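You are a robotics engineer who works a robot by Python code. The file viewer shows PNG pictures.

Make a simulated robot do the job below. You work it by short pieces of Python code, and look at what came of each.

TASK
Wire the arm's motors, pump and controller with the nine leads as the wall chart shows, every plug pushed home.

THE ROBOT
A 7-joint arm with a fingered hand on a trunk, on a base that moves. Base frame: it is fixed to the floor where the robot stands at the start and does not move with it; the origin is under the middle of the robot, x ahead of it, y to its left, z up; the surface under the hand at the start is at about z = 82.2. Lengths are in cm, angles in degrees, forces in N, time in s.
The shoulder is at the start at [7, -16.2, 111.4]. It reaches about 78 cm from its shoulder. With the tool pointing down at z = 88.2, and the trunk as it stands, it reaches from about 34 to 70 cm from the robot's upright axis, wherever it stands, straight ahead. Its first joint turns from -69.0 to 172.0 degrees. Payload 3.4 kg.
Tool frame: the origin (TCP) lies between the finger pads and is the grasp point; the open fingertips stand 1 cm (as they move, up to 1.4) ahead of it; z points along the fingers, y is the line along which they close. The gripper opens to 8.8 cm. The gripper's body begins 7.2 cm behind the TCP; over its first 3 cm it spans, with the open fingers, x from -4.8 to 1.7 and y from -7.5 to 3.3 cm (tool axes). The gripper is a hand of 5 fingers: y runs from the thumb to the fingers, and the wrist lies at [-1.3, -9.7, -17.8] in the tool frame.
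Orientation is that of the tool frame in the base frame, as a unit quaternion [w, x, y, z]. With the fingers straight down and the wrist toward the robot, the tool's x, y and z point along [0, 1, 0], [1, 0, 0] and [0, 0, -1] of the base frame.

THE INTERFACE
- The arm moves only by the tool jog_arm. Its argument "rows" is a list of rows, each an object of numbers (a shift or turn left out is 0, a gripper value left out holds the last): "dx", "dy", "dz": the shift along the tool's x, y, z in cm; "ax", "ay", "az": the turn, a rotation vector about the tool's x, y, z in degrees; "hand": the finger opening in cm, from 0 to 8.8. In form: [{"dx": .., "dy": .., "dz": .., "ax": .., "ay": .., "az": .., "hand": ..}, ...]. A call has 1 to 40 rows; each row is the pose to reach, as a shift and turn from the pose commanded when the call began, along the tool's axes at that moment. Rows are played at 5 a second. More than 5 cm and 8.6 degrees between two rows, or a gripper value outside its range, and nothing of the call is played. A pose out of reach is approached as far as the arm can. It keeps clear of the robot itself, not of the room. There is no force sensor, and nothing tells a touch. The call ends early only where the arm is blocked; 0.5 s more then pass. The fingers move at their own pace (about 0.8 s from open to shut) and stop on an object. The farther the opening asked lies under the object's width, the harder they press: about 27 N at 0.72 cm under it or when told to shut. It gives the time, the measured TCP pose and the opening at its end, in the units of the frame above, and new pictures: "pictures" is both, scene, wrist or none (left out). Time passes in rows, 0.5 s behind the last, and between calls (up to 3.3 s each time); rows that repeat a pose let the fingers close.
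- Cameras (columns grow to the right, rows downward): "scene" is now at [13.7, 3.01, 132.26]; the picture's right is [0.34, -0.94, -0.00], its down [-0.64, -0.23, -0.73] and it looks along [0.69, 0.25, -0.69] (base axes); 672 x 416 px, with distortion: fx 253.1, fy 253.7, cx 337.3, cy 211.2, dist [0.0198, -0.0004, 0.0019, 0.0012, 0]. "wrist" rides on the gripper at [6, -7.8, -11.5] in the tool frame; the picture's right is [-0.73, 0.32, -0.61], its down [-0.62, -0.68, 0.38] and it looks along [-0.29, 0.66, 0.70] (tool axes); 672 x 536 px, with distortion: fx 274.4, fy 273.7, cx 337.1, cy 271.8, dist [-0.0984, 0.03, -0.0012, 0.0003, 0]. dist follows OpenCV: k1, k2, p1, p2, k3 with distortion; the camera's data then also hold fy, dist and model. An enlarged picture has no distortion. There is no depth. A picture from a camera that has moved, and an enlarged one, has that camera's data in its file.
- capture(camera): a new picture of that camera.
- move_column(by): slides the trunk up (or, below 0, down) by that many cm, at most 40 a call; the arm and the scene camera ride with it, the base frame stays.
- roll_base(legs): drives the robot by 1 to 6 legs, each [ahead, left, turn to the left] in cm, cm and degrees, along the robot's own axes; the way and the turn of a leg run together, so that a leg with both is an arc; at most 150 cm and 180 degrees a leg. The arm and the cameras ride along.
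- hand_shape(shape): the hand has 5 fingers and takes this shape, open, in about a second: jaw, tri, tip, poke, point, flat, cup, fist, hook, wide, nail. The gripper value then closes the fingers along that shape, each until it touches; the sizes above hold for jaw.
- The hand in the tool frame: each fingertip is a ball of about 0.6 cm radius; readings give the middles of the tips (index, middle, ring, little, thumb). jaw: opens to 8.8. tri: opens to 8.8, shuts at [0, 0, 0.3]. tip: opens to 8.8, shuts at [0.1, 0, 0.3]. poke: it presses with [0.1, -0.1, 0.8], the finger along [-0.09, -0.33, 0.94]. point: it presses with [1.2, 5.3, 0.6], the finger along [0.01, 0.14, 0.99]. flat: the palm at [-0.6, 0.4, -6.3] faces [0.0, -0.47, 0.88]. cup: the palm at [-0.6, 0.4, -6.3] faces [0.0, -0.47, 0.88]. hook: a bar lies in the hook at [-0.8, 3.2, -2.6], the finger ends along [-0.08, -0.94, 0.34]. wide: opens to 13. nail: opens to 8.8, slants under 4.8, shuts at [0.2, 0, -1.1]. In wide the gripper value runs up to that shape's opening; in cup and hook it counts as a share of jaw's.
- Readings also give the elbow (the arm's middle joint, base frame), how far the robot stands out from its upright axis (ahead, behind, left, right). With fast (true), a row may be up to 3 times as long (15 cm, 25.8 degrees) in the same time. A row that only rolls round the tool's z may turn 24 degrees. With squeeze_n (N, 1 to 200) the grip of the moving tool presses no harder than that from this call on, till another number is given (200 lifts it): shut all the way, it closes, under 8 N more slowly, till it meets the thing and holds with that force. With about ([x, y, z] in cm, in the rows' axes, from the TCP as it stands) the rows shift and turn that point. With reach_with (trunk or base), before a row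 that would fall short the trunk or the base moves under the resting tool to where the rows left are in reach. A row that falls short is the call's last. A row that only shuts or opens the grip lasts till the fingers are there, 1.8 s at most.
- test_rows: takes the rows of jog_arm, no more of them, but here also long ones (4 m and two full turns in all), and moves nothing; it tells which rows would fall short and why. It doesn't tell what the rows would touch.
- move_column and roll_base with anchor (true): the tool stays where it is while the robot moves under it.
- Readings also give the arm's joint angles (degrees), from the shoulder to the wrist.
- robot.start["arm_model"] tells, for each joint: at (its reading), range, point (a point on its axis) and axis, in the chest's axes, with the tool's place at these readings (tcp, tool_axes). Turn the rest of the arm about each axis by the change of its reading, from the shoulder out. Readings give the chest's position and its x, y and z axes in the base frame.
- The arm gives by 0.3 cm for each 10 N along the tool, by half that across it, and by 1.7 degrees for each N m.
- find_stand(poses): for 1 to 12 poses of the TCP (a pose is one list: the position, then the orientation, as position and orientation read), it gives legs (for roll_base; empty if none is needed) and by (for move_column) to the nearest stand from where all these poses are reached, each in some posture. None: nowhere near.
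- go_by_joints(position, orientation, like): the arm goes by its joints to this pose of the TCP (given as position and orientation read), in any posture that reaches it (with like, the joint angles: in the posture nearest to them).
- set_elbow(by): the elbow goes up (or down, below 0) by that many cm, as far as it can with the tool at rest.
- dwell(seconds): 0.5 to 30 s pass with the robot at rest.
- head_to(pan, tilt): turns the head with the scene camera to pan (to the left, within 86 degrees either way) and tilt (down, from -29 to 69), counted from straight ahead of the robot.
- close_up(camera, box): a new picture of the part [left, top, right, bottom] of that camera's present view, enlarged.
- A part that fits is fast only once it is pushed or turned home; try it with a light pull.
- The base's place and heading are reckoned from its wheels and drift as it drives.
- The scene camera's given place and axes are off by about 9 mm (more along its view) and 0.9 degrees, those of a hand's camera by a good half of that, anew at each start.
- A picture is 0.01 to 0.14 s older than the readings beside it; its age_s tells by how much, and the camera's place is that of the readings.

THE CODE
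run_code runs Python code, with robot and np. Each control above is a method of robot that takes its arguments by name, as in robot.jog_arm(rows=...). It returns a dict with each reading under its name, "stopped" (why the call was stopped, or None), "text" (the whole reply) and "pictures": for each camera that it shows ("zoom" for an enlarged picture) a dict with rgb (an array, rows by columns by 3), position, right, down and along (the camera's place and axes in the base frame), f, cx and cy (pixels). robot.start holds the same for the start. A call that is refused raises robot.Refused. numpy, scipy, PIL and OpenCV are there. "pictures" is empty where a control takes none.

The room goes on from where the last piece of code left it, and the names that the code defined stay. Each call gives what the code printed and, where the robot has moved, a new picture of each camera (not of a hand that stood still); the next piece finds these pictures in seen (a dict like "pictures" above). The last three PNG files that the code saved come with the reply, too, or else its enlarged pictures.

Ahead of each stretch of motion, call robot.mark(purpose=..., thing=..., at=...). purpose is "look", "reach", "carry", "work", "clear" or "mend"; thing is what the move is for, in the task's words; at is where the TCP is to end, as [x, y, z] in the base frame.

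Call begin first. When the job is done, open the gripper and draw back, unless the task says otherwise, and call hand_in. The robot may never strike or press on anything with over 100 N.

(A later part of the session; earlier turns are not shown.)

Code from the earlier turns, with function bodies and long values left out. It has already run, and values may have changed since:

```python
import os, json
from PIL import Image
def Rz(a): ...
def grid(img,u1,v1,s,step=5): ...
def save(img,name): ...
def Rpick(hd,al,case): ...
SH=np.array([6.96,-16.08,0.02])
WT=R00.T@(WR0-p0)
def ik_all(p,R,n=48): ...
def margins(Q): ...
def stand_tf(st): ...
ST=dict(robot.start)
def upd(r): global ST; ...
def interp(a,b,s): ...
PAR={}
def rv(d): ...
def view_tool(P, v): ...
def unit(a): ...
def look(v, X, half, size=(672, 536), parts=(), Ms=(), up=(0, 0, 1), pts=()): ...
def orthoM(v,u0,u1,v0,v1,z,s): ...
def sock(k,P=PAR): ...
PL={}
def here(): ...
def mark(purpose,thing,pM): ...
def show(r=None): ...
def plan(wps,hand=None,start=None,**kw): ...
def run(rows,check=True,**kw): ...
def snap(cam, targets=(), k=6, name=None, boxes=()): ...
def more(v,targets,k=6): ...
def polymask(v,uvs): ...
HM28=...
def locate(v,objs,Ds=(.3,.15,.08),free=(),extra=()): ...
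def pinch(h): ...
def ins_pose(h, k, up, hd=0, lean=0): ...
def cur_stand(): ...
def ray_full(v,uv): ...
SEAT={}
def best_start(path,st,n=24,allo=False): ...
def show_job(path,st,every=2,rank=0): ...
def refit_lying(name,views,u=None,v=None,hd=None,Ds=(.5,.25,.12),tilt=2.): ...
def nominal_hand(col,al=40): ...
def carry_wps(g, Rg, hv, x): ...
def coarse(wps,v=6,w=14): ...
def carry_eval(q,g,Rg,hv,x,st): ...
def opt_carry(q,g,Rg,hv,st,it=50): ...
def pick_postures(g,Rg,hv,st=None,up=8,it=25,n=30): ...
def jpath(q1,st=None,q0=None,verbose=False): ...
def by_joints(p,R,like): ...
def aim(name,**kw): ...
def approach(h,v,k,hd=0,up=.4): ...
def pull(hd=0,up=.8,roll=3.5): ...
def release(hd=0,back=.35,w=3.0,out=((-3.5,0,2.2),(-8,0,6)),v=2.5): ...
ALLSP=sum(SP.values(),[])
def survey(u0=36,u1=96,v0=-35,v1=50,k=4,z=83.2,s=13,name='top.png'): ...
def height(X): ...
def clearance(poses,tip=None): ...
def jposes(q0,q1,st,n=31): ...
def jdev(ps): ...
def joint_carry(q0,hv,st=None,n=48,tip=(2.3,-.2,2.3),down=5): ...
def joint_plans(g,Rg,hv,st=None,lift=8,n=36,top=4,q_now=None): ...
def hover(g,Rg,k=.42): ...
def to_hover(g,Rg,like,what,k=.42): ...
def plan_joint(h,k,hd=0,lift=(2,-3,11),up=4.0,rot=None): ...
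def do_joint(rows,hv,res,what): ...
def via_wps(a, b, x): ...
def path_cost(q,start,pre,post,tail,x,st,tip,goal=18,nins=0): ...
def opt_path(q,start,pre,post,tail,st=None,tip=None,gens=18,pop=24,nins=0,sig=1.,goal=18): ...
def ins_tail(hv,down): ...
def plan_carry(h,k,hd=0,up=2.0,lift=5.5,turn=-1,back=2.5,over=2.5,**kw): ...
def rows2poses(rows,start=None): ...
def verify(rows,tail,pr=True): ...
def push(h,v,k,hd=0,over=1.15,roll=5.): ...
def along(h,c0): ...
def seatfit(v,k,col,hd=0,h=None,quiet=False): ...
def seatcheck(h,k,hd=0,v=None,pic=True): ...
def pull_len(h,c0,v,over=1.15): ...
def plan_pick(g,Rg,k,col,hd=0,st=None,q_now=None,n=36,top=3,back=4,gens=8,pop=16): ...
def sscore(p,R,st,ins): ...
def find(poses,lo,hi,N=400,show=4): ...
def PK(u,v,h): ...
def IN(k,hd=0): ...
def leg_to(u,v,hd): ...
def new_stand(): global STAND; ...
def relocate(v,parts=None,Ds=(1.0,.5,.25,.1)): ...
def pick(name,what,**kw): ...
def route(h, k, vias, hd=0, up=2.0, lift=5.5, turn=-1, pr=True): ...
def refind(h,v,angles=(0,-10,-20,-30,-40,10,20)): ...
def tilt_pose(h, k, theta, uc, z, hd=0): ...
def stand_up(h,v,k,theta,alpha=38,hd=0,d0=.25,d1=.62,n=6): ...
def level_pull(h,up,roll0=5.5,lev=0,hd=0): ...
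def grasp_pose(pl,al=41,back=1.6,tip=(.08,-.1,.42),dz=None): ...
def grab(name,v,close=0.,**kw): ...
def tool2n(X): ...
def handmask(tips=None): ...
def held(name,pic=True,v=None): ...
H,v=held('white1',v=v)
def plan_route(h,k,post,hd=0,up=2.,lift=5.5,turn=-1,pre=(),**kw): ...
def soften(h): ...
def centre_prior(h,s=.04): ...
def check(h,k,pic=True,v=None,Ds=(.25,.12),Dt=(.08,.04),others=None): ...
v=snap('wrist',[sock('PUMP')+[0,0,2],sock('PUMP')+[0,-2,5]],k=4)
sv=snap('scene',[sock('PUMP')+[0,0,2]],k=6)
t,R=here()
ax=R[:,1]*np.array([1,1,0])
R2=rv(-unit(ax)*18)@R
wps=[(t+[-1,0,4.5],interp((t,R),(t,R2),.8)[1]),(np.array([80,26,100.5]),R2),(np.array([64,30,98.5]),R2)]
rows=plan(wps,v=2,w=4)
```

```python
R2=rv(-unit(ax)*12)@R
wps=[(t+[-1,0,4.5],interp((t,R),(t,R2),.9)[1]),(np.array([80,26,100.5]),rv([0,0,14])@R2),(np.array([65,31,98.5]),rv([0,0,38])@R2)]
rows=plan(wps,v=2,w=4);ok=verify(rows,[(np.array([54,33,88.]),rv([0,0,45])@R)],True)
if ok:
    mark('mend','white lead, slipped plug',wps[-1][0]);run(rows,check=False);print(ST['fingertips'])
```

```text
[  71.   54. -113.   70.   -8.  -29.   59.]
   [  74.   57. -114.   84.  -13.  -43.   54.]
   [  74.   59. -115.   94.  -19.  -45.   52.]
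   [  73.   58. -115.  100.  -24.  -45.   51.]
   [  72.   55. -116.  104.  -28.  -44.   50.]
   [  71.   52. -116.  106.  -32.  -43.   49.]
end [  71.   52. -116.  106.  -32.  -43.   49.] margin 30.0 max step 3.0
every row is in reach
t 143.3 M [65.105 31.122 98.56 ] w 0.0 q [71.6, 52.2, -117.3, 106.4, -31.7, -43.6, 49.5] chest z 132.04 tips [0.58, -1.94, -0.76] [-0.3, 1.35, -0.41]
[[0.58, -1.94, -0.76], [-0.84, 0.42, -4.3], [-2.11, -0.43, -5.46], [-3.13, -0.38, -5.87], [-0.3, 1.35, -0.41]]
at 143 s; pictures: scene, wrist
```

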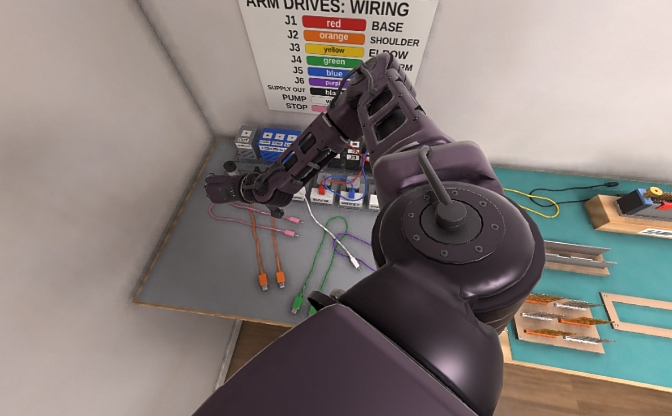

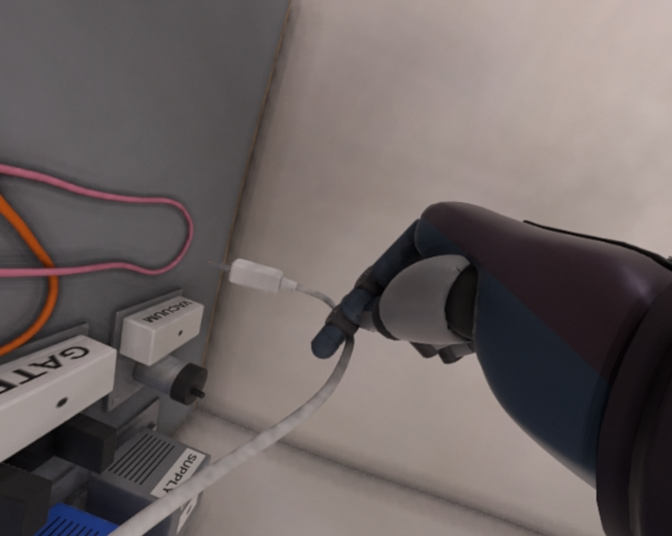

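```python
v=snap('wrist');o,d=ray_full(v,[(210,263),(232,269),(282,280),(335,305)])
dist=2.8/np.linalg.norm(d[1]-d[2]);print(dist,(o+d*dist).round(1),here()[0])
t,R=here();ax=unit(R[:,1]*np.array([1,1,0]));R3=rv(ax*10)@R;R4=rv(ax*22)@R
wps=[(np.array([53,34,95.]),R),(np.array([52,34,91.]),R3),(np.array([55,30.5,86.5]),R4)]
rows=plan(wps,v=2,w=4);print(clearance(rows2poses(rows)).round(1));ok=verify(rows,[(np.array([55,30.5,92.]),R4)],True)
```

```text
15.924660498854832 [[64.2 31.1 91.2]
 [64.3 31.6 92.3]
 [64.2 32.6 94.9]
 [64.7 32.9 98.3]] [65.105 31.122 98.56 ]
[12.8 12.3 11.8 11.2 10.7 10.2  9.6  8.8  7.6  6.   4.5  3.1  2.3  2. ]
   [  71.   51. -117.  107.  -32.  -45.   49.]
   [  68.   44. -117.  108.  -29.  -54.   46.]
   [  64.   35. -117.  106.  -27.  -61.   44.]
   [  62.   33. -116.  101.  -21.  -52.   49.]
   [  60.   38. -116.   97.  -21.  -39.   55.]
end [  60.   38. -116.   96.  -21.  -38.   55.] margin 20.0 max step 2.0
every row is in reach
at 144 s; pictures: scene, wrist
```

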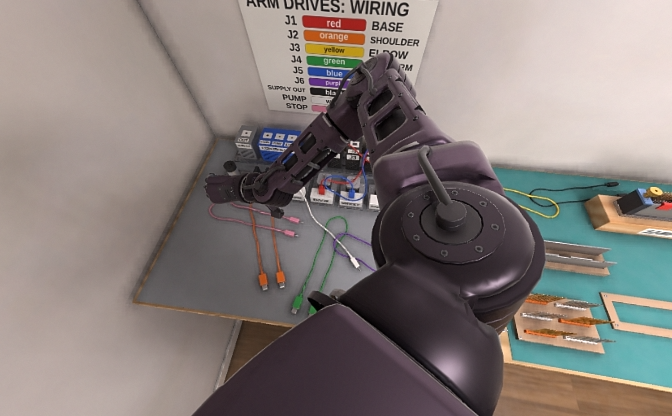

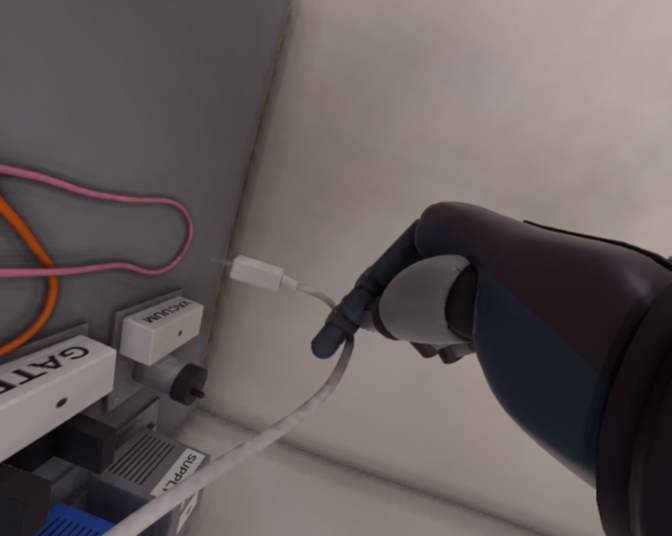

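```python
wps=[(np.array([52,36,94.]),R),(np.array([51,36,89.8]),R3),(np.array([54.5,33,87]),R4),(np.array([56.5,31.5,85.6]),R4)]
rows=plan(wps,v=2,w=4);rows.append(dict(rows[-1],hand=3.0));print(clearance(rows2poses(rows)).round(1))
mark('mend','white lead, slipped plug',wps[-1][0]);run(rows);print(ST['fingertips'])
```

```text
[12.8 12.2 11.6 11.  10.4  9.8  9.1  8.4  7.6  6.2  4.9  3.9  2.9  1.9  1.3  1.1  1.1]
t 148.1 M [56.529 31.585 85.49 ] w 2.93 q [58.2, 37.7, -113.0, 90.5, -21.7, -33.5, 54.9] chest z 132.15 tips [-0.01, 2.11, 0.47] [0.03, -2.23, 0.2]
[[-0.01, 2.11, 0.47], [-0.78, -0.3, -3.9], [-2.06, -0.58, -4.66], [-3.1, -0.58, -5.27], [0.03, -2.23, 0.2]]
at 148 s; pictures: scene, wrist
```

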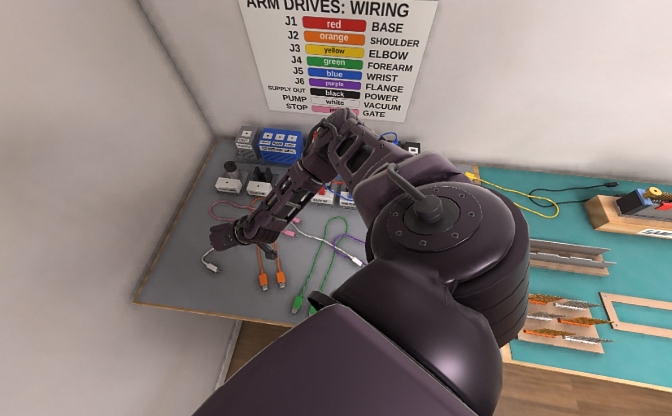

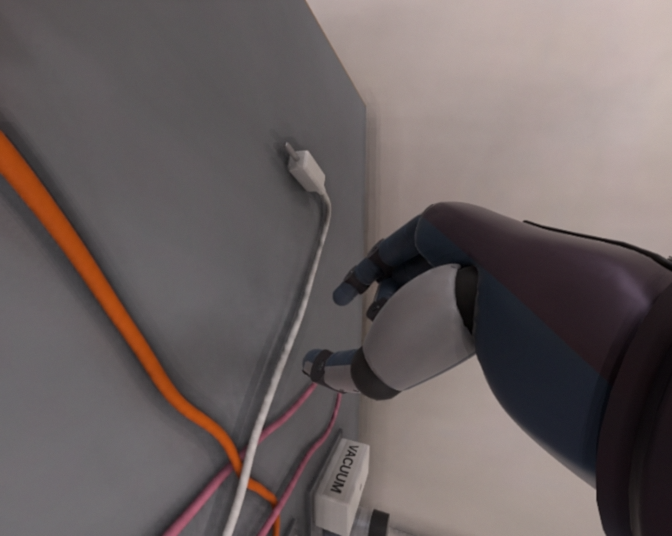

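```python
sv=snap('scene',[[50,36,83],[53,-4,83],[60,15,83],sock('VACUUM'),sock('OUT')],k=6);sv['hide']=[p.body for p in SEAT.values()];locate(sv,ALLSP,(.5,.2,.1));sv['hide']=[]
save(grid(orthoM(sv,38,72,-12,50,83.2,16),72,50,16),'top.png')
v=snap('wrist',[[50,36,83]]);v['mask']=[polymask(v,HM28)]
```

```text
s55_ n 599 med 0.14 in 0.84 vn [ 0.015 -0.001 -0.027  0.032 -0.026 -0.027]
at 148 s; pictures: top.png
```

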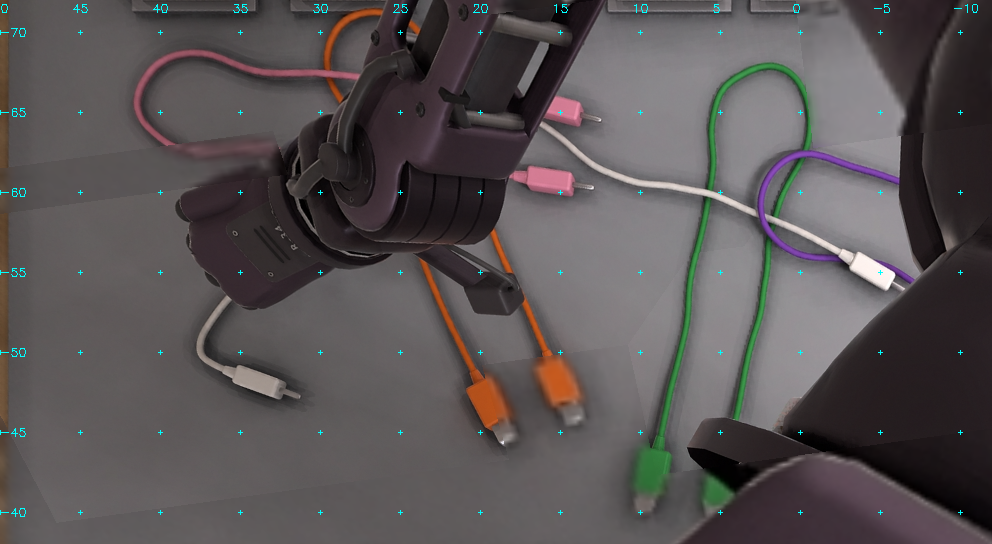

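```python
Mr=refit_lying('white1',[sv],47.6,32.6,-110,Ds=(.4,.2,.1));Mr=refit_lying('white2',[sv],54.3,-5.5,-120,Ds=(.4,.2,.1),tilt=10)
def sscore2(p,R,st,ins):
    Rs,o=stand_tf(st);a=Rs.T@(p-o);b=Rs.T@R;Q,E=ik_all(a,b,24)
    if len(Q)==0: return -50-(np.linalg.norm(a+b@WT-SH)-57)
    Ew=E@Rs.T+o;m=np.minimum.reduce([margins(Q),3*(Ew[:,2]-100),3*(np.hypot(E[:,0]-2,E[:,1])-18),3*(46-Ew[:,1]),(Q[:,3]-20)])
    return np.sort(m.reshape(4,-1).max(0))[::-1][:2].mean()
_ss=sscore;sscore=sscore2
for poses in ([PK(61,16,-99)],[PK(65,15.5,-99)],[PK(48.3,34,-110)]):
    find(poses,(12,0,0,110),(24,21,110,145),N=300,show=3);print()
sscore=_ss
```

```text
white1 at [47.748 32.69  82.805] heading -109.6 pitch -0.0 roll -0.2 n 69 med 0.07 in 1.00
white2 at [54.479 -5.759 82.799] heading -119.9 pitch -1.3 roll 9.9 n 87 med 0.78 in 0.89
32 [ 23.  21.  93. 118.] [31]
32 [ 24.  20.  95. 119.] [32]
32 [ 24.  17.  99. 117.] [31]

28 [ 24.  21.  95. 118.] [27]
28 [ 24.  21.  95. 118.] [27]
28 [ 24.  21.  96. 118.] [27]

31 [ 24.  10. 106. 117.] [31]
32 [ 24.  21.  92. 131.] [31]
31 [ 24.  18. 101. 131.] [31]
at 148 s; pictures: none, as the robot has not moved
```

```python
import glob as _g
fs=sorted(_g.glob('pics/*zoom*'));print(len(fs))
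for f in fs:
    n=int(os.path.basename(f).split('_')[0])
    if 108<n<135:
        im=Image.open(f)
        if im.size==(672,416): print(f,im.info)
```

```text
734
Traceback (most recent call last):
  File "code155", line 6, in <module>
    im=Image.open(f)
PIL.UnidentifiedImageError: cannot identify image file 'pics/109_zoom.json'
at 148 s; pictures: none, as the robot has not moved
```

```python
s=open('check.py').read()
s=open('check.py').read()
s=open('plan.py').read()
def grasp_pose(pl,al=41,back=1.6,tip=(.08,-.1,.42),dz=None,roll=0):
    p,R=pl.local();h=pl.heading();Rt=rv(Rz(np.radians(h))[:,0]*roll)@Rpick(h,al,'A');c=p-R[:,0]*back+[0,0,(.03 if pl.round else .05) if dz is None else dz]
    return c-Rt@np.array(tip),Rt
def grab(name,v,close=.8,sq=None,**kw):
    g,Rg=grasp_pose(PL[name],**kw);s=view_tool(PAR,v)
    rows=plan([(g+[0,0,max(.8,(s[0][2]-g[2])*.45)],Rg),(g,Rg)],start=s,v=1.4,blend=.5)
    rows.append(dict(rows[-1]));rows.append(dict(rows[-1],hand=close));run(rows,**({'squeeze_n':sq} if sq else {}));return g,Rg
show();print(cur_stand())
vS=survey(36,96,-45,50,k=5,s=13)
save(vS['pics'][0]['rgb'],'b.png')
```

```text
t 148.1 M [56.529 31.585 85.49 ] w 2.93 q [58.2, 37.7, -113.0, 90.5, -21.7, -33.5, 54.9] chest z 132.15 tips [-0.01, 2.11, 0.47] [0.03, -2.23, 0.2]
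(np.float64(21.872376534522957), np.float64(-7.197001919376964), np.float64(59.40422449995386), np.float64(132.15))
s57_ n 542 med 0.07 in 0.96 vn [ 0.044  0.004 -0.037  0.022 -0.023 -0.005]
at 148 s; pictures: top.png, b.png
```

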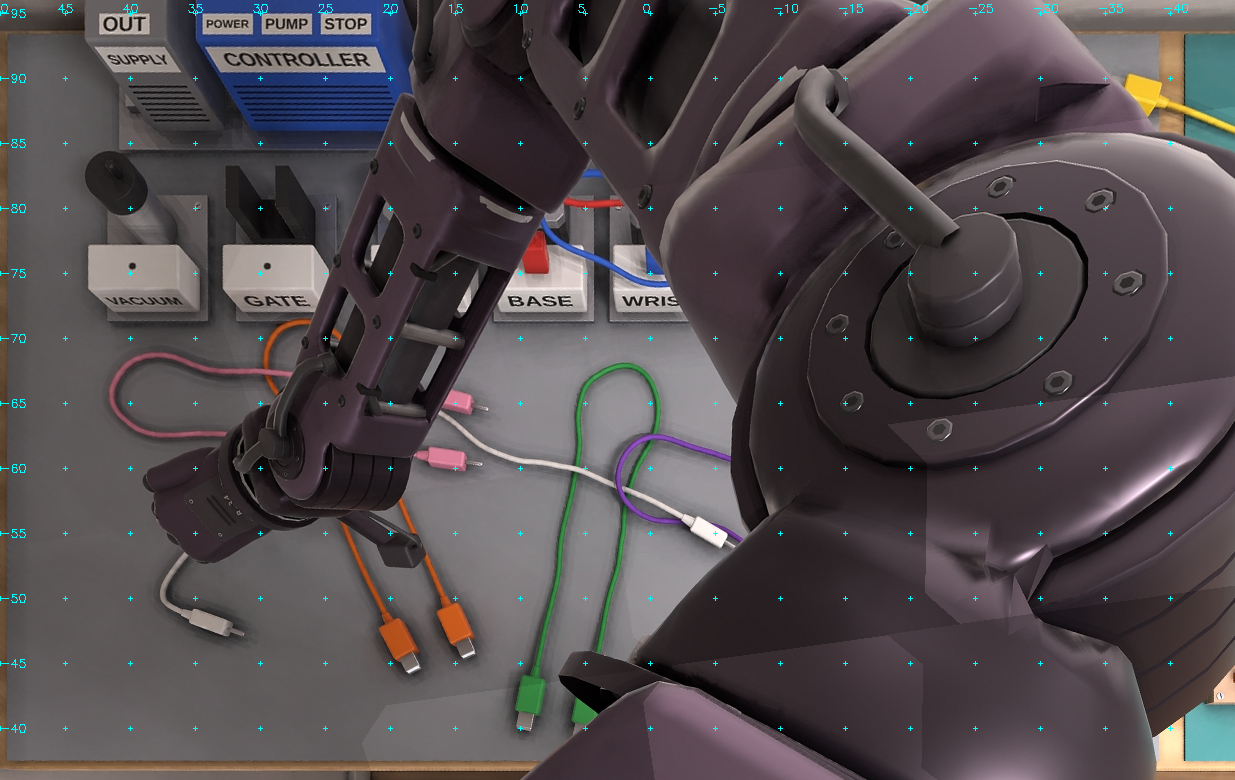

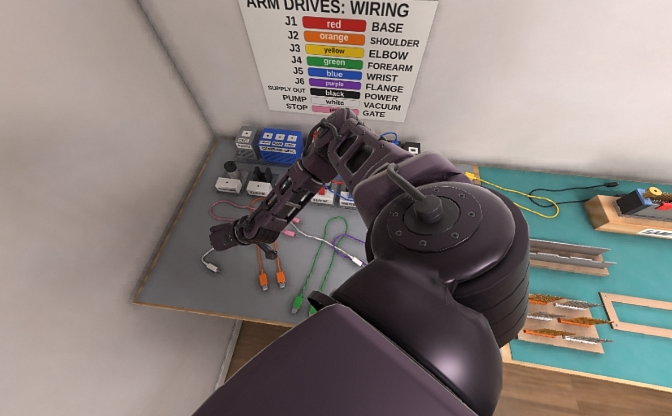

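```python
import time
t0=time.time()
g,Rg=grasp_pose(PL['purple2']);print(g,PL['purple2'].heading())
for z in (132.15,138):
    st=cur_stand()[:3]+(z,)
    print(z);res=plan_pick(g,Rg,'FLANGE','purple',st=st)
    g1,Rg1=grasp_pose(PL['purple1']);res1=plan_pick(g1,Rg1,'J6','purple',st=st)
print(time.time()-t0)
```

```text
[ 46.562 -21.243  83.204] -112.92694165025485
132.15
cost 45 pick margin 32 [ 15.  83. -88. 105. -66.  55.  89.] carry margin -5 [-23.  79. -73.  90. -74. -70. 105.] | transit clear -4.2 dev 8 len 56 sink 5.1
cost 50 pick margin 15 [-30.  80. -37. 105. 107. -63. -88.] carry margin -4 [-37.  78. -56.  90. 103.  67. -76.] | transit clear -10.1 dev 13 len 63 sink 10.4
cost 51 pick margin 15 [-30.  80. -37. 105. -73.  63.  92.] carry margin -5 [-21.  79. -75.  90. -74. -71. 105.] | transit clear -4.0 dev 9 len 58 sink 5.0
cost 26 pick margin 13 [-30.  82. -36.  90. -56.  67.  80.] carry margin 14 [  33.   86. -119.   70.   97.   54.  -47.] | transit clear -6.3 dev 10 len 58 sink 7.2
cost 26 pick margin 27 [ 21.  85. -94.  90. -47.  61.  74.] carry margin 13 [  18.   87. -102.   71.  -84.  -52.  132.] | transit clear -5.7 dev 8 len 57 sink 6.6
cost 30 pick margin 27 [  21.   85.  -94.   90.  133.  -61. -106.] carry margin 13 [  7.  87. -91.  70.  95.  52. -48.] | transit clear -8.9 dev 15 len 65 sink 8.8
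138
cost 29 pick margin 23 [ -3.  72. -68.  91. -70.  60.  86.] carry margin 9 [-35.  64. -48.  74.  92.  57. -72.] | transit clear -1.2 dev 8 len 57 sink 5.6
cost 33 pick margin 32 [ 18.  73. -96.  91. -62.  53.  83.] carry margin 6 [-31.  65. -55.  74.  95.  60. -72.] | transit clear -1.5 dev 8 len 56 sink 5.9
cost 34 pick margin 25 [  39.   71. -123.   91.  -52.   47.   77.] carry margin 10 [-36.  64. -46.  74.  92.  57. -72.] | transit clear -1.7 dev 7 len 56 sink 6.2
cost 19 pick margin 25 [  38.   72. -123.   75.  -31.   57.   62.] carry margin 17 [-13.  73. -61.  54. -99. -46. 138.] | transit clear -3.2 dev 9 len 57 sink 7.6
cost 19 pick margin 18 [  1.  73. -71.  75. -52.  65.  73.] carry margin 15 [  28.   72. -127.   54.  106.   61.  -41.] | transit clear -3.0 dev 9 len 57 sink 7.4
cost 23 pick margin 11 [-14.  70. -48.  75. -61.  71.  77.] carry margin 16 [ 10.  74. -96.  54.  94.  54. -42.] | transit clear -2.6 dev 9 len 58 sink 7.1
96.98535418510437
at 148 s; pictures: none, as the robot has not moved
```

```python
print({k:v for k,v in ST.items() if k not in('pictures','text','arm_model')})
t0=time.time()
for z in (142,):
    st=cur_stand()[:3]+(z,)
    print(z);res=plan_pick(g,Rg,'FLANGE','purple',st=st,top=4,gens=12)
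    res1=plan_pick(g1,Rg1,'J6','purple',st=st)
print(time.time()-t0)
```

```text
{'stopped': None, 'clock': 148.1, 'position': [45.81, 46.07, 85.49], 'orientation': [0.287, -0.41, 0.85, 0.161], 'gripper_width': 2.93, 'shape': 'tip', 'fingertips': [[-0.01, 2.11, 0.47], [-0.78, -0.3, -3.9], [-2.06, -0.58, -4.66], [-3.1, -0.58, -5.27], [0.03, -2.23, 0.2]], 'joint angles': [58.2, 37.7, -113.0, 90.5, -21.7, -33.5, 54.9], 'elbow': [62.23, 18.97, 117.36], "joints allow a turn about the tool's z of": [140.0, -40.0], 'trunk travel left (down, up)': [-80.8, 13.2], 'robot x, y, heading': [23.6, -1.45, 76.3], 'stands out': [53.1, 26.1, 26.1, 40.6], 'chest position': [23.92, -1.11, 132.15], 'chest axes': [[0.2323, 0.9726, -0.0007], [-0.9726, 0.2323, 0.0016], [0.0017, 0.0003, 1.0]], 'head pan, tilt': [-52.0, 60.0]}
142
cost 17 pick margin 30 [  31.   64. -118.   80.  -47.   47.   71.] carry margin 17 [-29.  54. -46.  60.  82.  53. -65.] | transit clear -0.5 dev 8 len 57 sink 5.0
cost 20 pick margin 24 [  4.  65. -77.  80. -67.  59.  81.] carry margin 17 [-30.  54. -45.  60.  81.  53. -65.] | transit clear 0.1 dev 8 len 57 sink 4.4
cost 25 pick margin 17 [ -9.  63. -57.  80. -75.  65.  83.] carry margin 15 [-28.  55. -49.  60.  83.  54. -65.] | transit clear 0.4 dev 9 len 58 sink 4.0
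cost 38 pick margin 10 [-18.  59. -41.  80. -83.  72.  85.] carry margin 6 [-25.  56. -56.  60. -92. -57. 114.] | transit clear 0.8 dev 10 len 59 sink 3.7
cost 26 pick margin 22 [  29.   64. -118.   62.  -27.   59.   57.] carry margin 7 [  20.   60. -130.   35.  113.   62.  -31.] | transit clear -2.0 dev 9 len 58 sink 6.4
cost 26 pick margin 19 [ 19.  65. -99.  62. -38.  62.  63.] carry margin 7 [  12.   62. -107.   35.   98.   57.  -33.] | transit clear -1.8 dev 9 len 58 sink 6.2
cost 27 pick margin 16 [  8.  65. -80.  62. -48.  66.  67.] carry margin 7 [  3.  62. -85.  35.  84.  52. -33.] | transit clear -1.6 dev 9 len 58 sink 6.0
101.61977362632751
at 148 s; pictures: none, as the robot has not moved
```

```python
st=cur_stand()[:3]+(140.,)
q_now=np.array(ST['joint angles'])
for k in (.42,.7,.9):
    p=hover(g,Rg,k);Rs,o=stand_tf(st);Q,E=ik_all(Rs.T@(p-o),Rs.T@Rg,72)
    for like in ([31,64,-118,80,-47,47,71],[10,68,-85,80,-62,57,80]):
        i=np.abs(Q-like).sum(1).argmin();ps=jposes(q_now,Q[i],st);c=clearance(ps)
        print(k,p.round(1),Q[i].round(),'clear',c.min().round(1),c.argmin(),np.round(jdev(ps),1))
for p_,R_ in ps[::3]: print(p_.round(0),R_[:,2].round(1))
```

```text
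0.42 [ 50.1 -21.4  89.1] [  34.   67. -120.   86.  -49.   47.   74.] clear -1.1 18 [ 7.7 56.2  5.5]
0.42 [ 50.1 -21.4  89.1] [  9.  69. -85.  86. -64.  56.  82.] clear -0.7 19 [ 8.  56.5  5.1]
0.7 [ 52.4 -21.4  92.6] [  34.   75. -113.   91.  -55.   53.   78.] clear 1.1 17 [ 7.3 55.6  6.8]
0.7 [ 52.4 -21.4  92.6] [  8.  76. -80.  91. -64.  60.  82.] clear 1.2 17 [ 8.  56.2  6.7]
0.9 [ 54.1 -21.5  95.2] [  43.   79. -119.   93.  -55.   56.   78.] clear 2.6 16 [ 6.9 55.3  6.1]
0.9 [ 54.1 -21.5  95.2] [  6.  80. -75.  93. -63.  63.  82.] clear 2.4 16 [ 8.1 56.3  6.4]
[57. 31. 93.] [ 0.5  0.4 -0.8]
[55. 28. 91.] [ 0.4  0.4 -0.9]
[54. 24. 90.] [ 0.3  0.3 -0.9]
[53. 19. 88.] [ 0.1  0.3 -0.9]
[52. 14. 87.] [ 0.   0.2 -1. ]
[52.  9. 87.] [-0.1  0.1 -1. ]
[52.  3. 87.] [-0.1  0.  -1. ]
[52. -3. 88.] [-0.2 -0.1 -1. ]
[52. -9. 90.] [-0.2 -0.3 -0.9]
[ 53. -16.  92.] [-0.3 -0.4 -0.9]
[ 54. -22.  95.] [-0.3 -0.6 -0.8]
at 148 s; pictures: none, as the robot has not moved
```

```python
t,R=here();t2=t+[0,0,140-132.15];hp=hover(g,Rg,.6)
hvF=ins_pose(nominal_hand('purple'),'FLANGE',2.)
tail=[(hover(g,Rg),Rg),(g+[0,0,2.5],Rg),(g,Rg)]
t0=time.time()
for trial in range(3):
    (c,m,cl,Q,wps),x=opt_path(q_now,(t2,R),[],[(hp,Rg)],tail,st,None,gens=10,pop=20)
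    print(round(c),round(m),round(cl,1),Q[-1].round(),x.round(1))
print(time.time()-t0)
print(Q.round())
```

```text
10 29 3.8 [  21.   57. -109.   73.  -50.   46.   73.] [ 1.2 -0.4 -0.9  0.9  0.3 -0.6  0.7 -0.  -0.2  0.2  0.1  0.7  0.2 -0.3]
10 22 6.7 [  27.   55. -121.   73.  -40.   42.   68.] [ 0.3 -0.   0.2  1.2  0.5  0.6  0.2 -0.1  0.1 -0.1  0.3 -0.1 -1.  -0.5]
10 29 4.6 [  20.   57. -108.   73.  -50.   46.   73.] [-0.2 -0.6 -0.6  0.3  1.3  0.3 -0.1  0.3  0.6 -0.3  0.9 -0.2 -1.   0.2]
24.035953044891357
[[  58.   37. -113.   90.  -22.  -33.   55.]
 [  55.   46. -111.   94.  -27.  -21.   60.]
 [  46.   54. -102.   95.  -36.   -5.   65.]
 [  30.   59.  -85.   92.  -38.   13.   64.]
 [  25.   63.  -83.   92.  -35.   22.   62.]
 [  27.   70.  -90.   97.  -39.   20.   69.]
 [  30.   74.  -97.   99.  -45.   25.   75.]
 [  31.   75. -101.   97.  -49.   35.   78.]
 [  31.   75. -105.   93.  -53.   45.   79.]
 [  29.   73. -109.   89.  -56.   52.   78.]
 [  27.   69. -109.   86.  -55.   50.   77.]
 [  23.   61. -109.   82.  -54.   44.   78.]
 [  20.   57. -108.   73.  -50.   46.   73.]]
at 148 s; pictures: none, as the robot has not moved
```

```python
mark('reach','purple lead, near plug',hp)
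upd(robot.move_column(by=7.85));show()
t,R=here()
(c,m,cl,Q,wps),x=opt_path(np.array(ST['joint angles']),(t,R),[],[(hp,Rg)],tail,cur_stand(),None,gens=10,pop=20)
print(round(c),round(m),round(cl,1),Q[-1].round(),x.round(1),[p.round(0).tolist() for p,R in wps])
rows=plan(wps,v=3.6,w=7.5);print(len(rows),clearance(rows2poses(rows)).round(0))
ok=verify(rows,tail)
```

```text
t 149.7 M [56.437 31.487 93.43 ] w 2.91 q [58.7, 37.3, -114.0, 90.2, -22.4, -33.6, 56.3] chest z 140.03 tips [-0.01, 2.11, 0.47] [0.03, -2.23, 0.2]
10 29 7.7 [  20.   57. -108.   73.  -50.   46.   73.] [-0.2  0.1  0.5  1.5  0.4  0.5  0.4 -0.   0.8  0.5  1.1  0.6 -0.3  0.8] [[54.0, 14.0, 96.0], [53.0, 1.0, 95.0], [52.0, -21.0, 91.0]]
18 [ 9.  9. 10. 10. 11. 11. 11. 11. 10. 10. 10.  9.  9.  8.  8.  7.  7.  7.]
   [  59.   39. -114.   92.  -24.  -31.   57.]
   [  49.   58. -103.  102.  -41.   -5.   63.]
   [ 38.  69. -91. 102. -39.  24.  62.]
   [ 41.  70. -98.  96. -41.  44.  71.]
   [  39.   73. -105.   94.  -47.   51.   76.]
   [  34.   73. -111.   91.  -53.   52.   77.]
   [  25.   61. -113.   82.  -51.   44.   76.]
end [  33.   72. -113.   89.  -54.   52.   77.] margin 29.0 max step 6.0
every row is in reach
at 150 s; pictures: scene, wrist
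```

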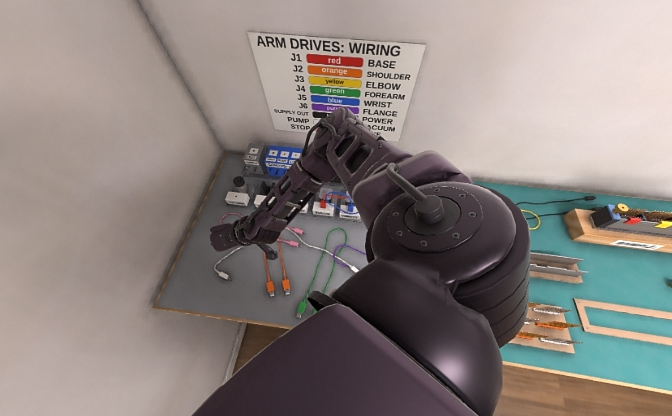

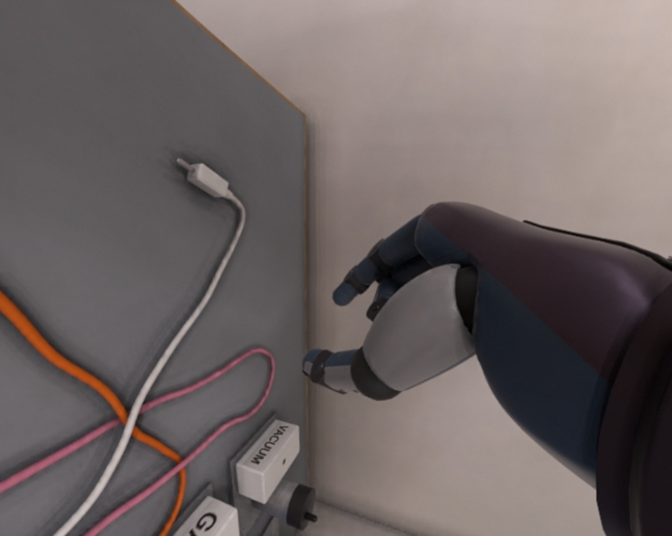

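```python
hp=hover(g,Rg,.45);mark('reach','purple lead, near plug',hp)
rows=plan(wps[:-1]+[(hp,Rg)],v=3.6,w=7.5);print(clearance(rows2poses(rows)).round(0))
run(rows)
```

```text
[ 9.  9. 10. 10. 11. 11. 11. 11. 10. 10.  9.  9.  8.  7.  6.  6.  5.  5.]
t 154.3 M [ 50.193 -21.276  89.45 ] w 2.91 q [27.2, 69.7, -108.9, 87.4, -55.1, 49.3, 78.1] chest z 139.92 tips [0.15, 2.1, 0.42] [0.03, -2.23, 0.2]
at 154 s; pictures: scene, wrist
```

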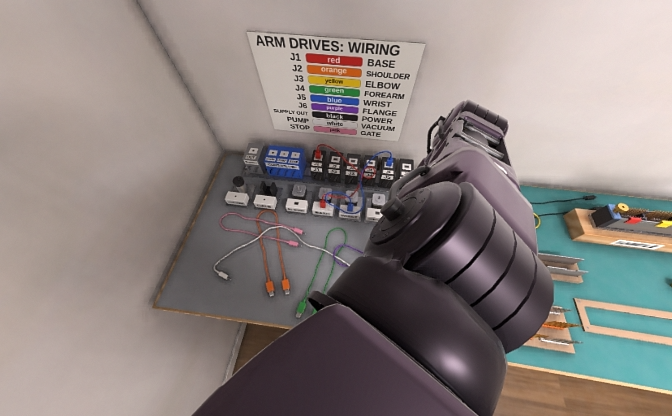

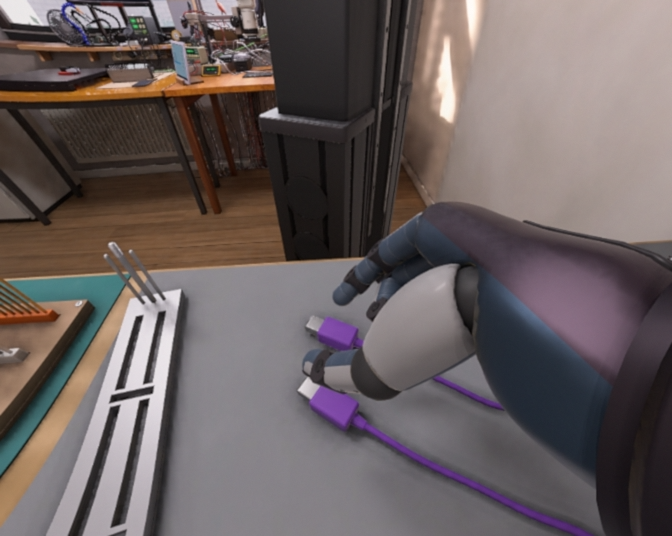

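```python
print(PL['purple2'].local()[0],PL['purple1'].local()[0])
v=aim('purple2',Ds=(.6,.3,.15,.08));more(v,[PL['purple1'].local()[0]-PL['purple1'].local()[1][:,0]*.8])
Ms=refit_lying('purple1',[v],Ds=(.6,.3,.15,.08))
save(look(v,PL['purple1'].local()[0],5,(600,480),Ms=Ms),'b.png')
```

```text
[ 45.9   -23.065  82.897] [ 51.372 -22.789  82.895]
purple2 at [ 45.826 -22.804  82.901] heading -119.5 pitch 0.0 roll 0.0 n 23 med 0.13 in 0.96
purple1 at [ 51.367 -22.765  82.899] heading -127.2 pitch -0.2 roll -0.2 n 75 med 0.07 in 0.99
at 154 s; pictures: a.png, b.png
```

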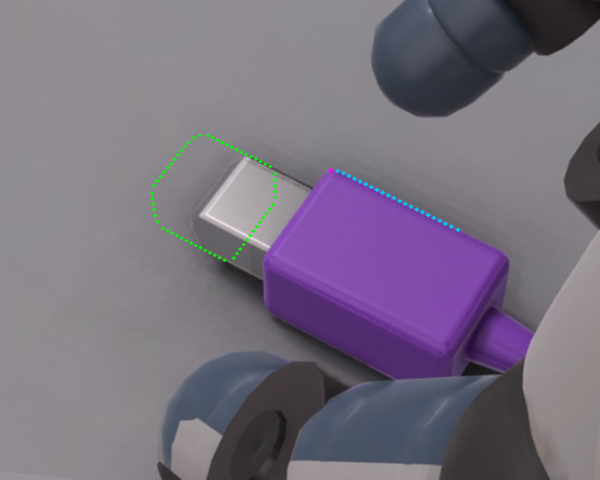

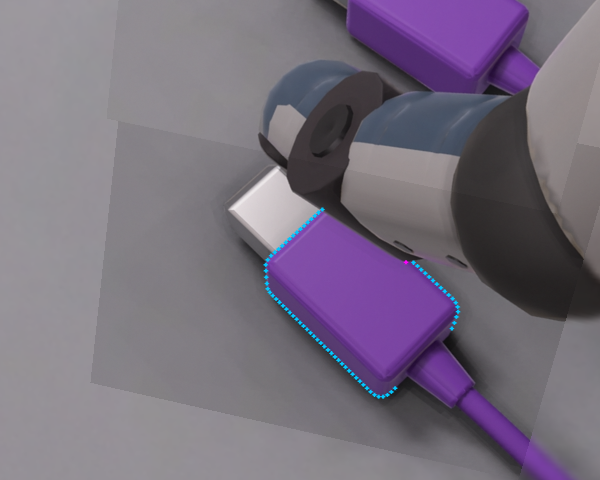

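```python
p,R=PL['purple2'].local();p=p-R[:,0]*.9
Ms=refit_lying('purple2',[v],p[0],p[1],Ds=(.6,.3,.15,.08));pl=PL['purple2']
save(look(v,pl.local()[0]-pl.local()[1][:,0]*.8,4,(600,480),Ms=Ms,parts=[pl.tip]),'a.png')
```

```text
purple2 at [ 46.169 -22.196  82.905] heading -119.6 pitch 0.1 roll -0.1 n 58 med 0.10 in 1.00
at 154 s; pictures: a.png
```

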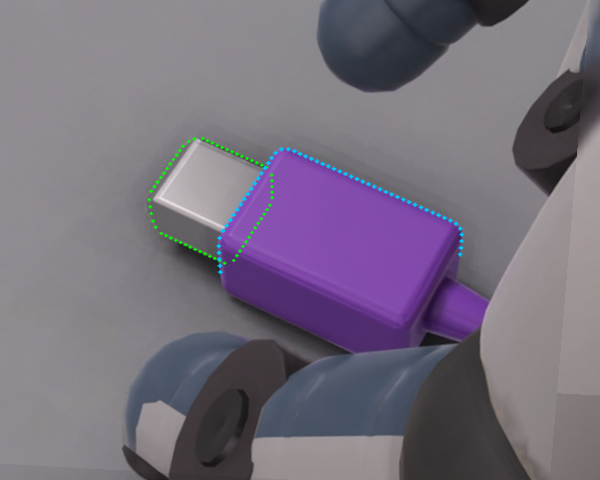

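```python
g,Rg=grasp_pose(PL['purple2']);mark('reach','purple lead, near plug',g)
grab('purple2',v)
```

```text
t 157.3 M [ 46.981 -20.29   83.19 ] w 1.7 q [17.7, 57.7, -104.3, 70.9, -43.4, 47.4, 70.7] chest z 139.92 tips [0.13, 1.02, 0.22] [-0.03, -1.33, 0.12]
at 157 s; pictures: scene, wrist
```

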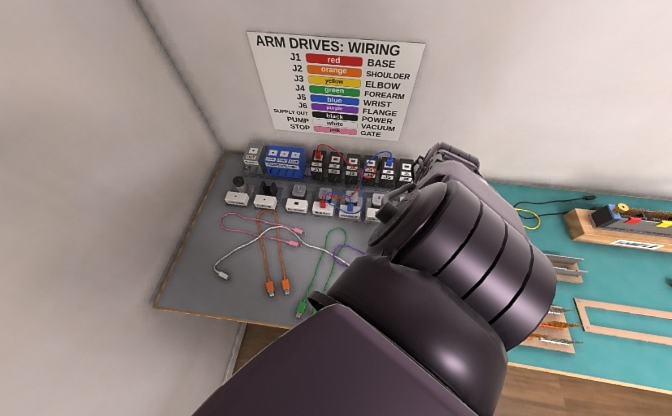

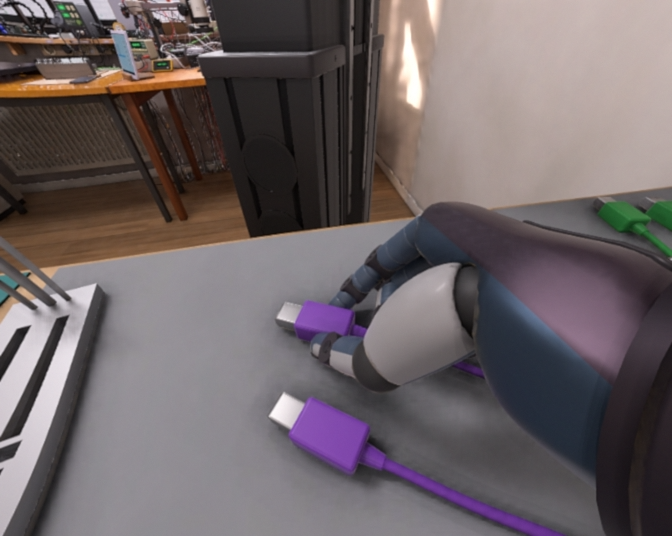

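```python
H,vh=held('purple2');show()
```

```text
in hand: pinch [ 0.163 -0.127  0.361] tip [ 2.28  -0.195  2.268] axis [ 0.743 -0.024  0.669] alpha 42.0 wide [-0.029 -1.    -0.003] sd [0.011 0.015 0.023 0.819 0.572 0.61 ]
w59_ n 69 med 0.09 in 1.00 vn [0. 0. 0. 0. 0. 0.]
t 157.3 M [ 46.981 -20.29   83.19 ] w 1.7 q [17.7, 57.7, -104.3, 70.9, -43.4, 47.4, 70.7] chest z 139.92 tips [0.13, 1.02, 0.22] [-0.03, -1.33, 0.12]
at 157 s; pictures: a.png
```

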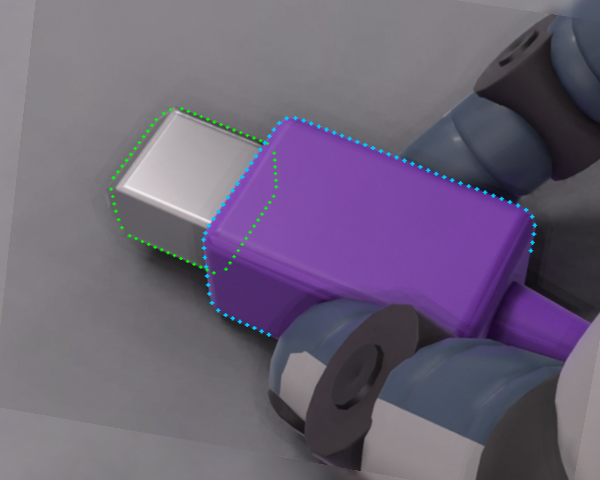

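```python
t0=time.time()
rows,hv,ok=plan_route(H,'FLANGE',post=[(68.5,-18.7,94,.95)],lift=8,gens=14,pop=20);print(time.time()-t0)
print(clearance(rows2poses(rows),(2.3,-.2,2.3)).round(0))
```

```text
margin 14 clear 3.9 x [-1.2 -0.2 -0.5  0.8  0.2 -1.2 -0.3  0.4  0.8 -0.3 -0.1  0.1 -0.9  0.8] 
end [-33.  61. -46.  70.  87.  53. -65.] 22
[[47.0, -20.0, 91.0], [47.0, -21.0, 89.0], [64.0, -14.0, 91.0], [68.0, -19.0, 94.0], [74.0, -19.0, 91.0]]
end [-38.  71. -49.  83.  97.  59. -70.] margin 12.0 max step 9.0
every row is in reach
23.074151039123535
[-0.  3.  6.  6.  6.  5.  5.  5.  4.  4.  4.  4.  4.  4.  4.  4.  5.  6.  6.  3.  2.  2.]
at 157 s; pictures: scene, wrist
```

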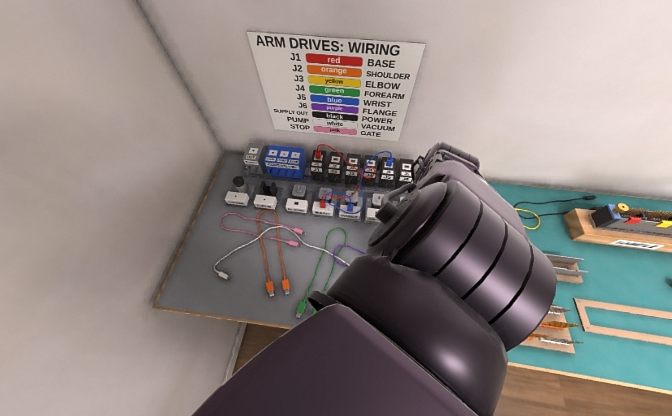

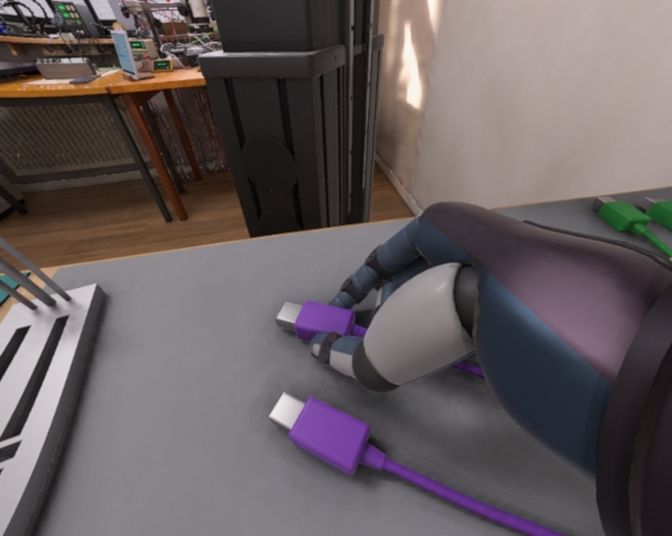

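```python
cands=[]
for lift,post in ((5.5,(69,-18.7,93.5,.95)),(5.5,(70,-18.7,93,1.)),(6,(67,-19,93,.9))):
    r_=plan_route(H,'FLANGE',post=[post],lift=lift,gens=16,pop=20);cands.append(r_)
verify(cands[0][0],ins_tail(hv,4.4))
```

```text
margin 11 clear 3.5 x [ 1.5  1.6 -0.2  0.5 -0.4 -1.1  0.1  0.1 -0.2 -0.1  1.4  0.8 -0.4  0.6] 
end [-31.  62. -51.  70.  90.  54. -65.] 22
[[47.0, -20.0, 89.0], [63.0, -10.0, 89.0], [62.0, -21.0, 92.0], [69.0, -19.0, 94.0], [74.0, -19.0, 91.0]]
end [-35.  72. -53.  83.  99.  60. -70.] margin 11.0 max step 15.0
every row is in reach
margin 13 clear 3.5 x [-0.5 -0.5 -0.2  0.4  0.3 -0.4  0.2 -0.9 -0.4 -0.3  0.2 -0.3  0.5 -0.8] 
end [-34.  61. -45.  70.  87.  52. -65.] 21
[[47.0, -20.0, 89.0], [52.0, -23.0, 89.0], [57.0, -22.0, 90.0], [70.0, -19.0, 93.0], [74.0, -19.0, 91.0]]
end [-40.  71. -46.  83.  97.  58. -70.] margin 13.0 max step 12.0
every row is in reach
margin 14 clear 3.6 x [-0.4  0.4 -0.2  1.3  0.1 -0.5  0.2 -0.8  0.4  0.1  0.5 -0.1 -0.6  0.5] 
end [-34.  61. -45.  70.  87.  52. -65.] 22
[[47.0, -20.0, 89.0], [52.0, -17.0, 89.0], [56.0, -17.0, 92.0], [67.0, -19.0, 93.0], [74.0, -19.0, 91.0]]
end [-40.  71. -47.  83.  97.  58. -70.] margin 13.0 max step 9.0
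every row is in reach
   [  19.   59. -105.   75.  -45.   47.   73.]
   [  24.   73. -104.   90.  -46.   38.   77.]
   [ 20.  80. -96.  92. -32.  26.  68.]
   [ -3.  83. -74.  94.  13.  16.  26.]
   [-32.  82. -60.  91.  64.  41. -27.]
   [-41.  78. -60.  89.  80.  62. -46.]
   [-41.  79. -56.  96. 101.  64. -73.]
   [-35.  72. -53.  83.  99.  60. -70.]
end [-35.  72. -53.  83.  99.  60. -70.] margin 11.0 max step 15.0
every row is in reach
at 157 s; pictures: scene, wrist
```

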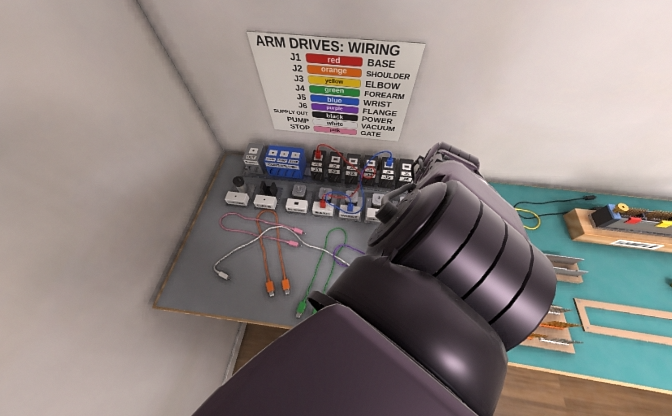

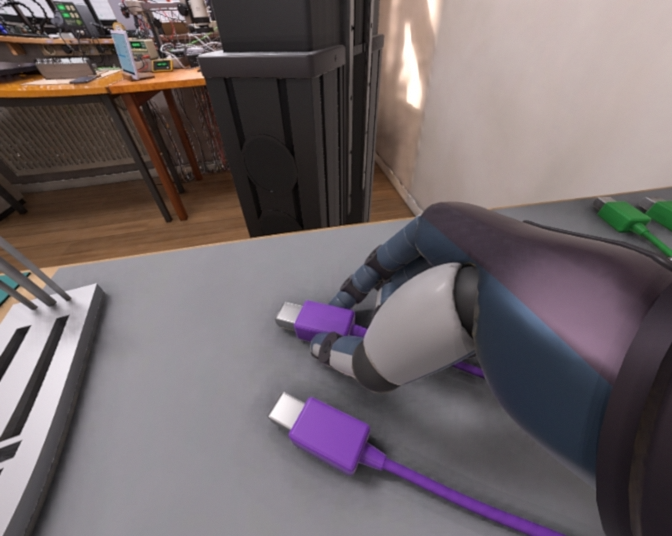

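```python
rows,hv,ok=cands[2];mark('carry','purple lead to FLANGE',hv[0]);run(rows)
```

```text
t 162.2 M [ 73.679 -18.721  91.   ] w 1.58 q [-37.5, 71.6, -50.8, 82.6, 97.8, 60.1, -69.7] chest z 139.98 tips [0.13, 1.02, 0.22] [0.12, -1.15, 0.11]
at 162 s; pictures: scene, wrist
```

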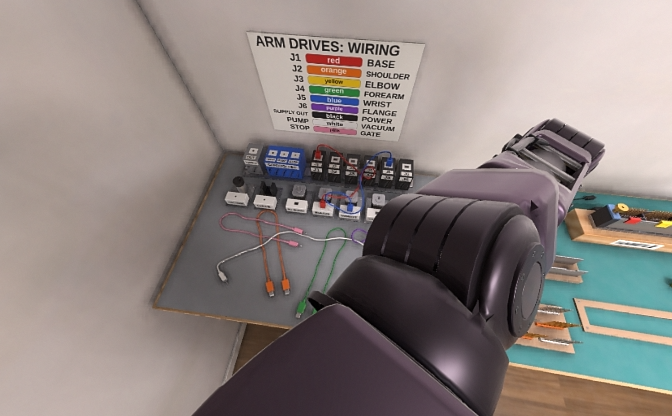

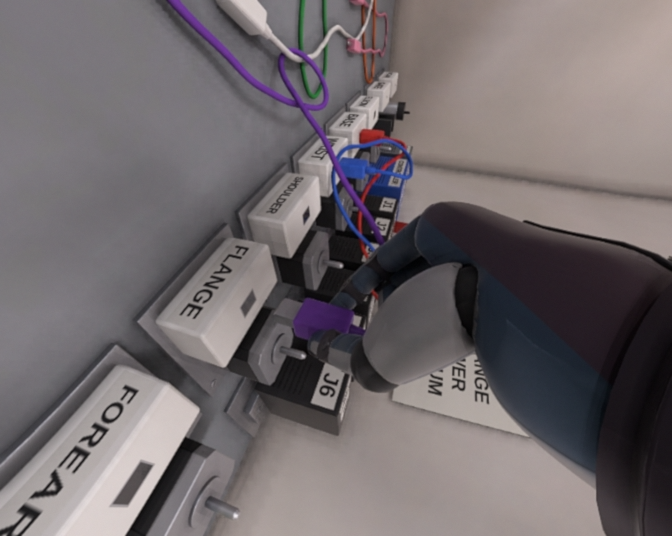

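```python
v=check(H,'FLANGE');show()
```

```text
in hand: pinch [ 0.273 -0.127  0.341] tip [ 2.45  -0.064  2.179] axis [0.764 0.022 0.645] alpha 40.2 wide [ 0.038 -0.999 -0.01 ] sd [0.007 0.013 0.022 0.724 0.297 0.52 ]
w60_ n 112 med 0.24 in 0.99 vn [0. 0. 0. 0. 0. 0.]
w60_ n 232 med 0.20 in 0.95 vn [-0.021 -0.033 -0.061 -0.07   0.026  0.021]
tip - FLANGE [-0.263 -0.022  1.997] lean (tip towards u,v) deg [-0.6  2.7] twist -2.7
t 162.2 M [ 73.679 -18.721  91.   ] w 1.58 q [-37.5, 71.6, -50.8, 82.6, 97.8, 60.1, -69.7] chest z 139.98 tips [0.13, 1.02, 0.22] [0.12, -1.15, 0.11]
at 163 s; pictures: a.png
```

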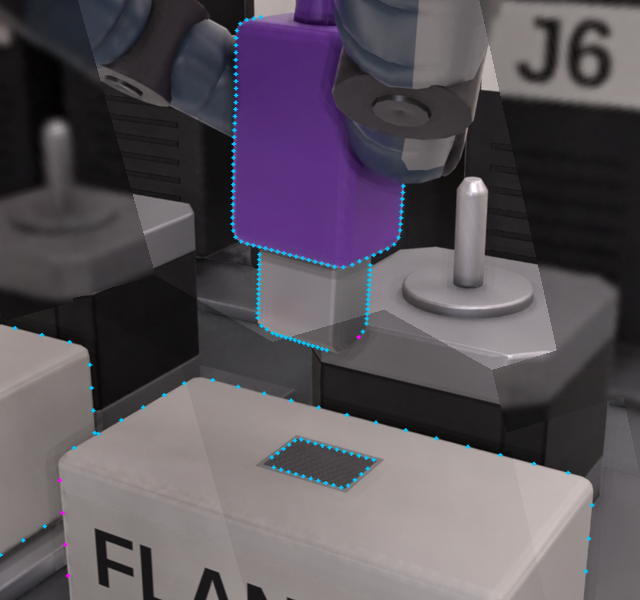

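```python
mark('carry','purple lead to FLANGE',ins_pose(H,'FLANGE',.4)[0]);approach(H,v,'FLANGE');
```

```text
t 164.0 M [ 73.954 -18.815  89.32 ] w 1.57 q [-34.9, 69.4, -51.3, 78.6, 95.0, 56.4, -70.8] chest z 139.98 tips [0.13, 1.02, 0.22] [0.12, -1.15, 0.11]
at 164 s; pictures: scene, wrist
```

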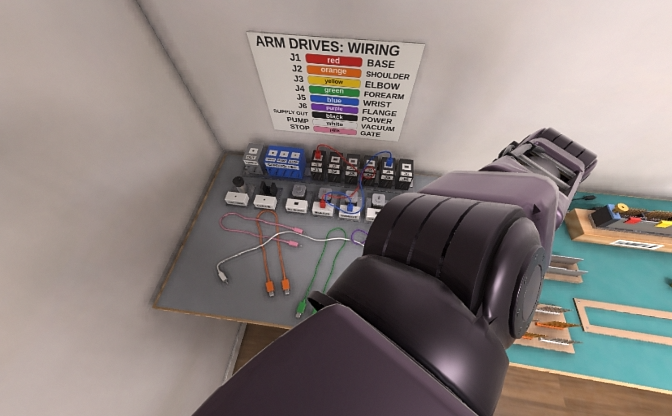

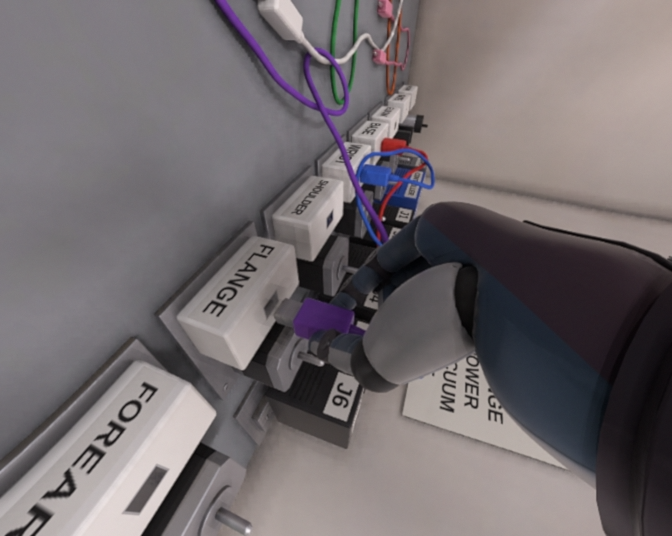

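```python
v=check(H,'FLANGE');c0=pinch(H)
```

```text
in hand: pinch [ 0.258 -0.125  0.35 ] tip [ 2.437 -0.066  2.186] axis [0.764 0.021 0.644] alpha 40.1 wide [ 0.039 -0.999 -0.014] sd [0.007 0.013 0.02  0.868 0.4   0.571]
w61_ n 100 med 0.23 in 0.98 vn [0. 0. 0. 0. 0. 0.]
w61_ n 216 med 0.22 in 0.97 vn [ 0.021  0.066  0.08  -0.02   0.015 -0.021]
tip - FLANGE [ 0.12  -0.075  0.504] lean (tip towards u,v) deg [-0.1 -0.1] twist -0.5
at 164 s; pictures: a.png
```

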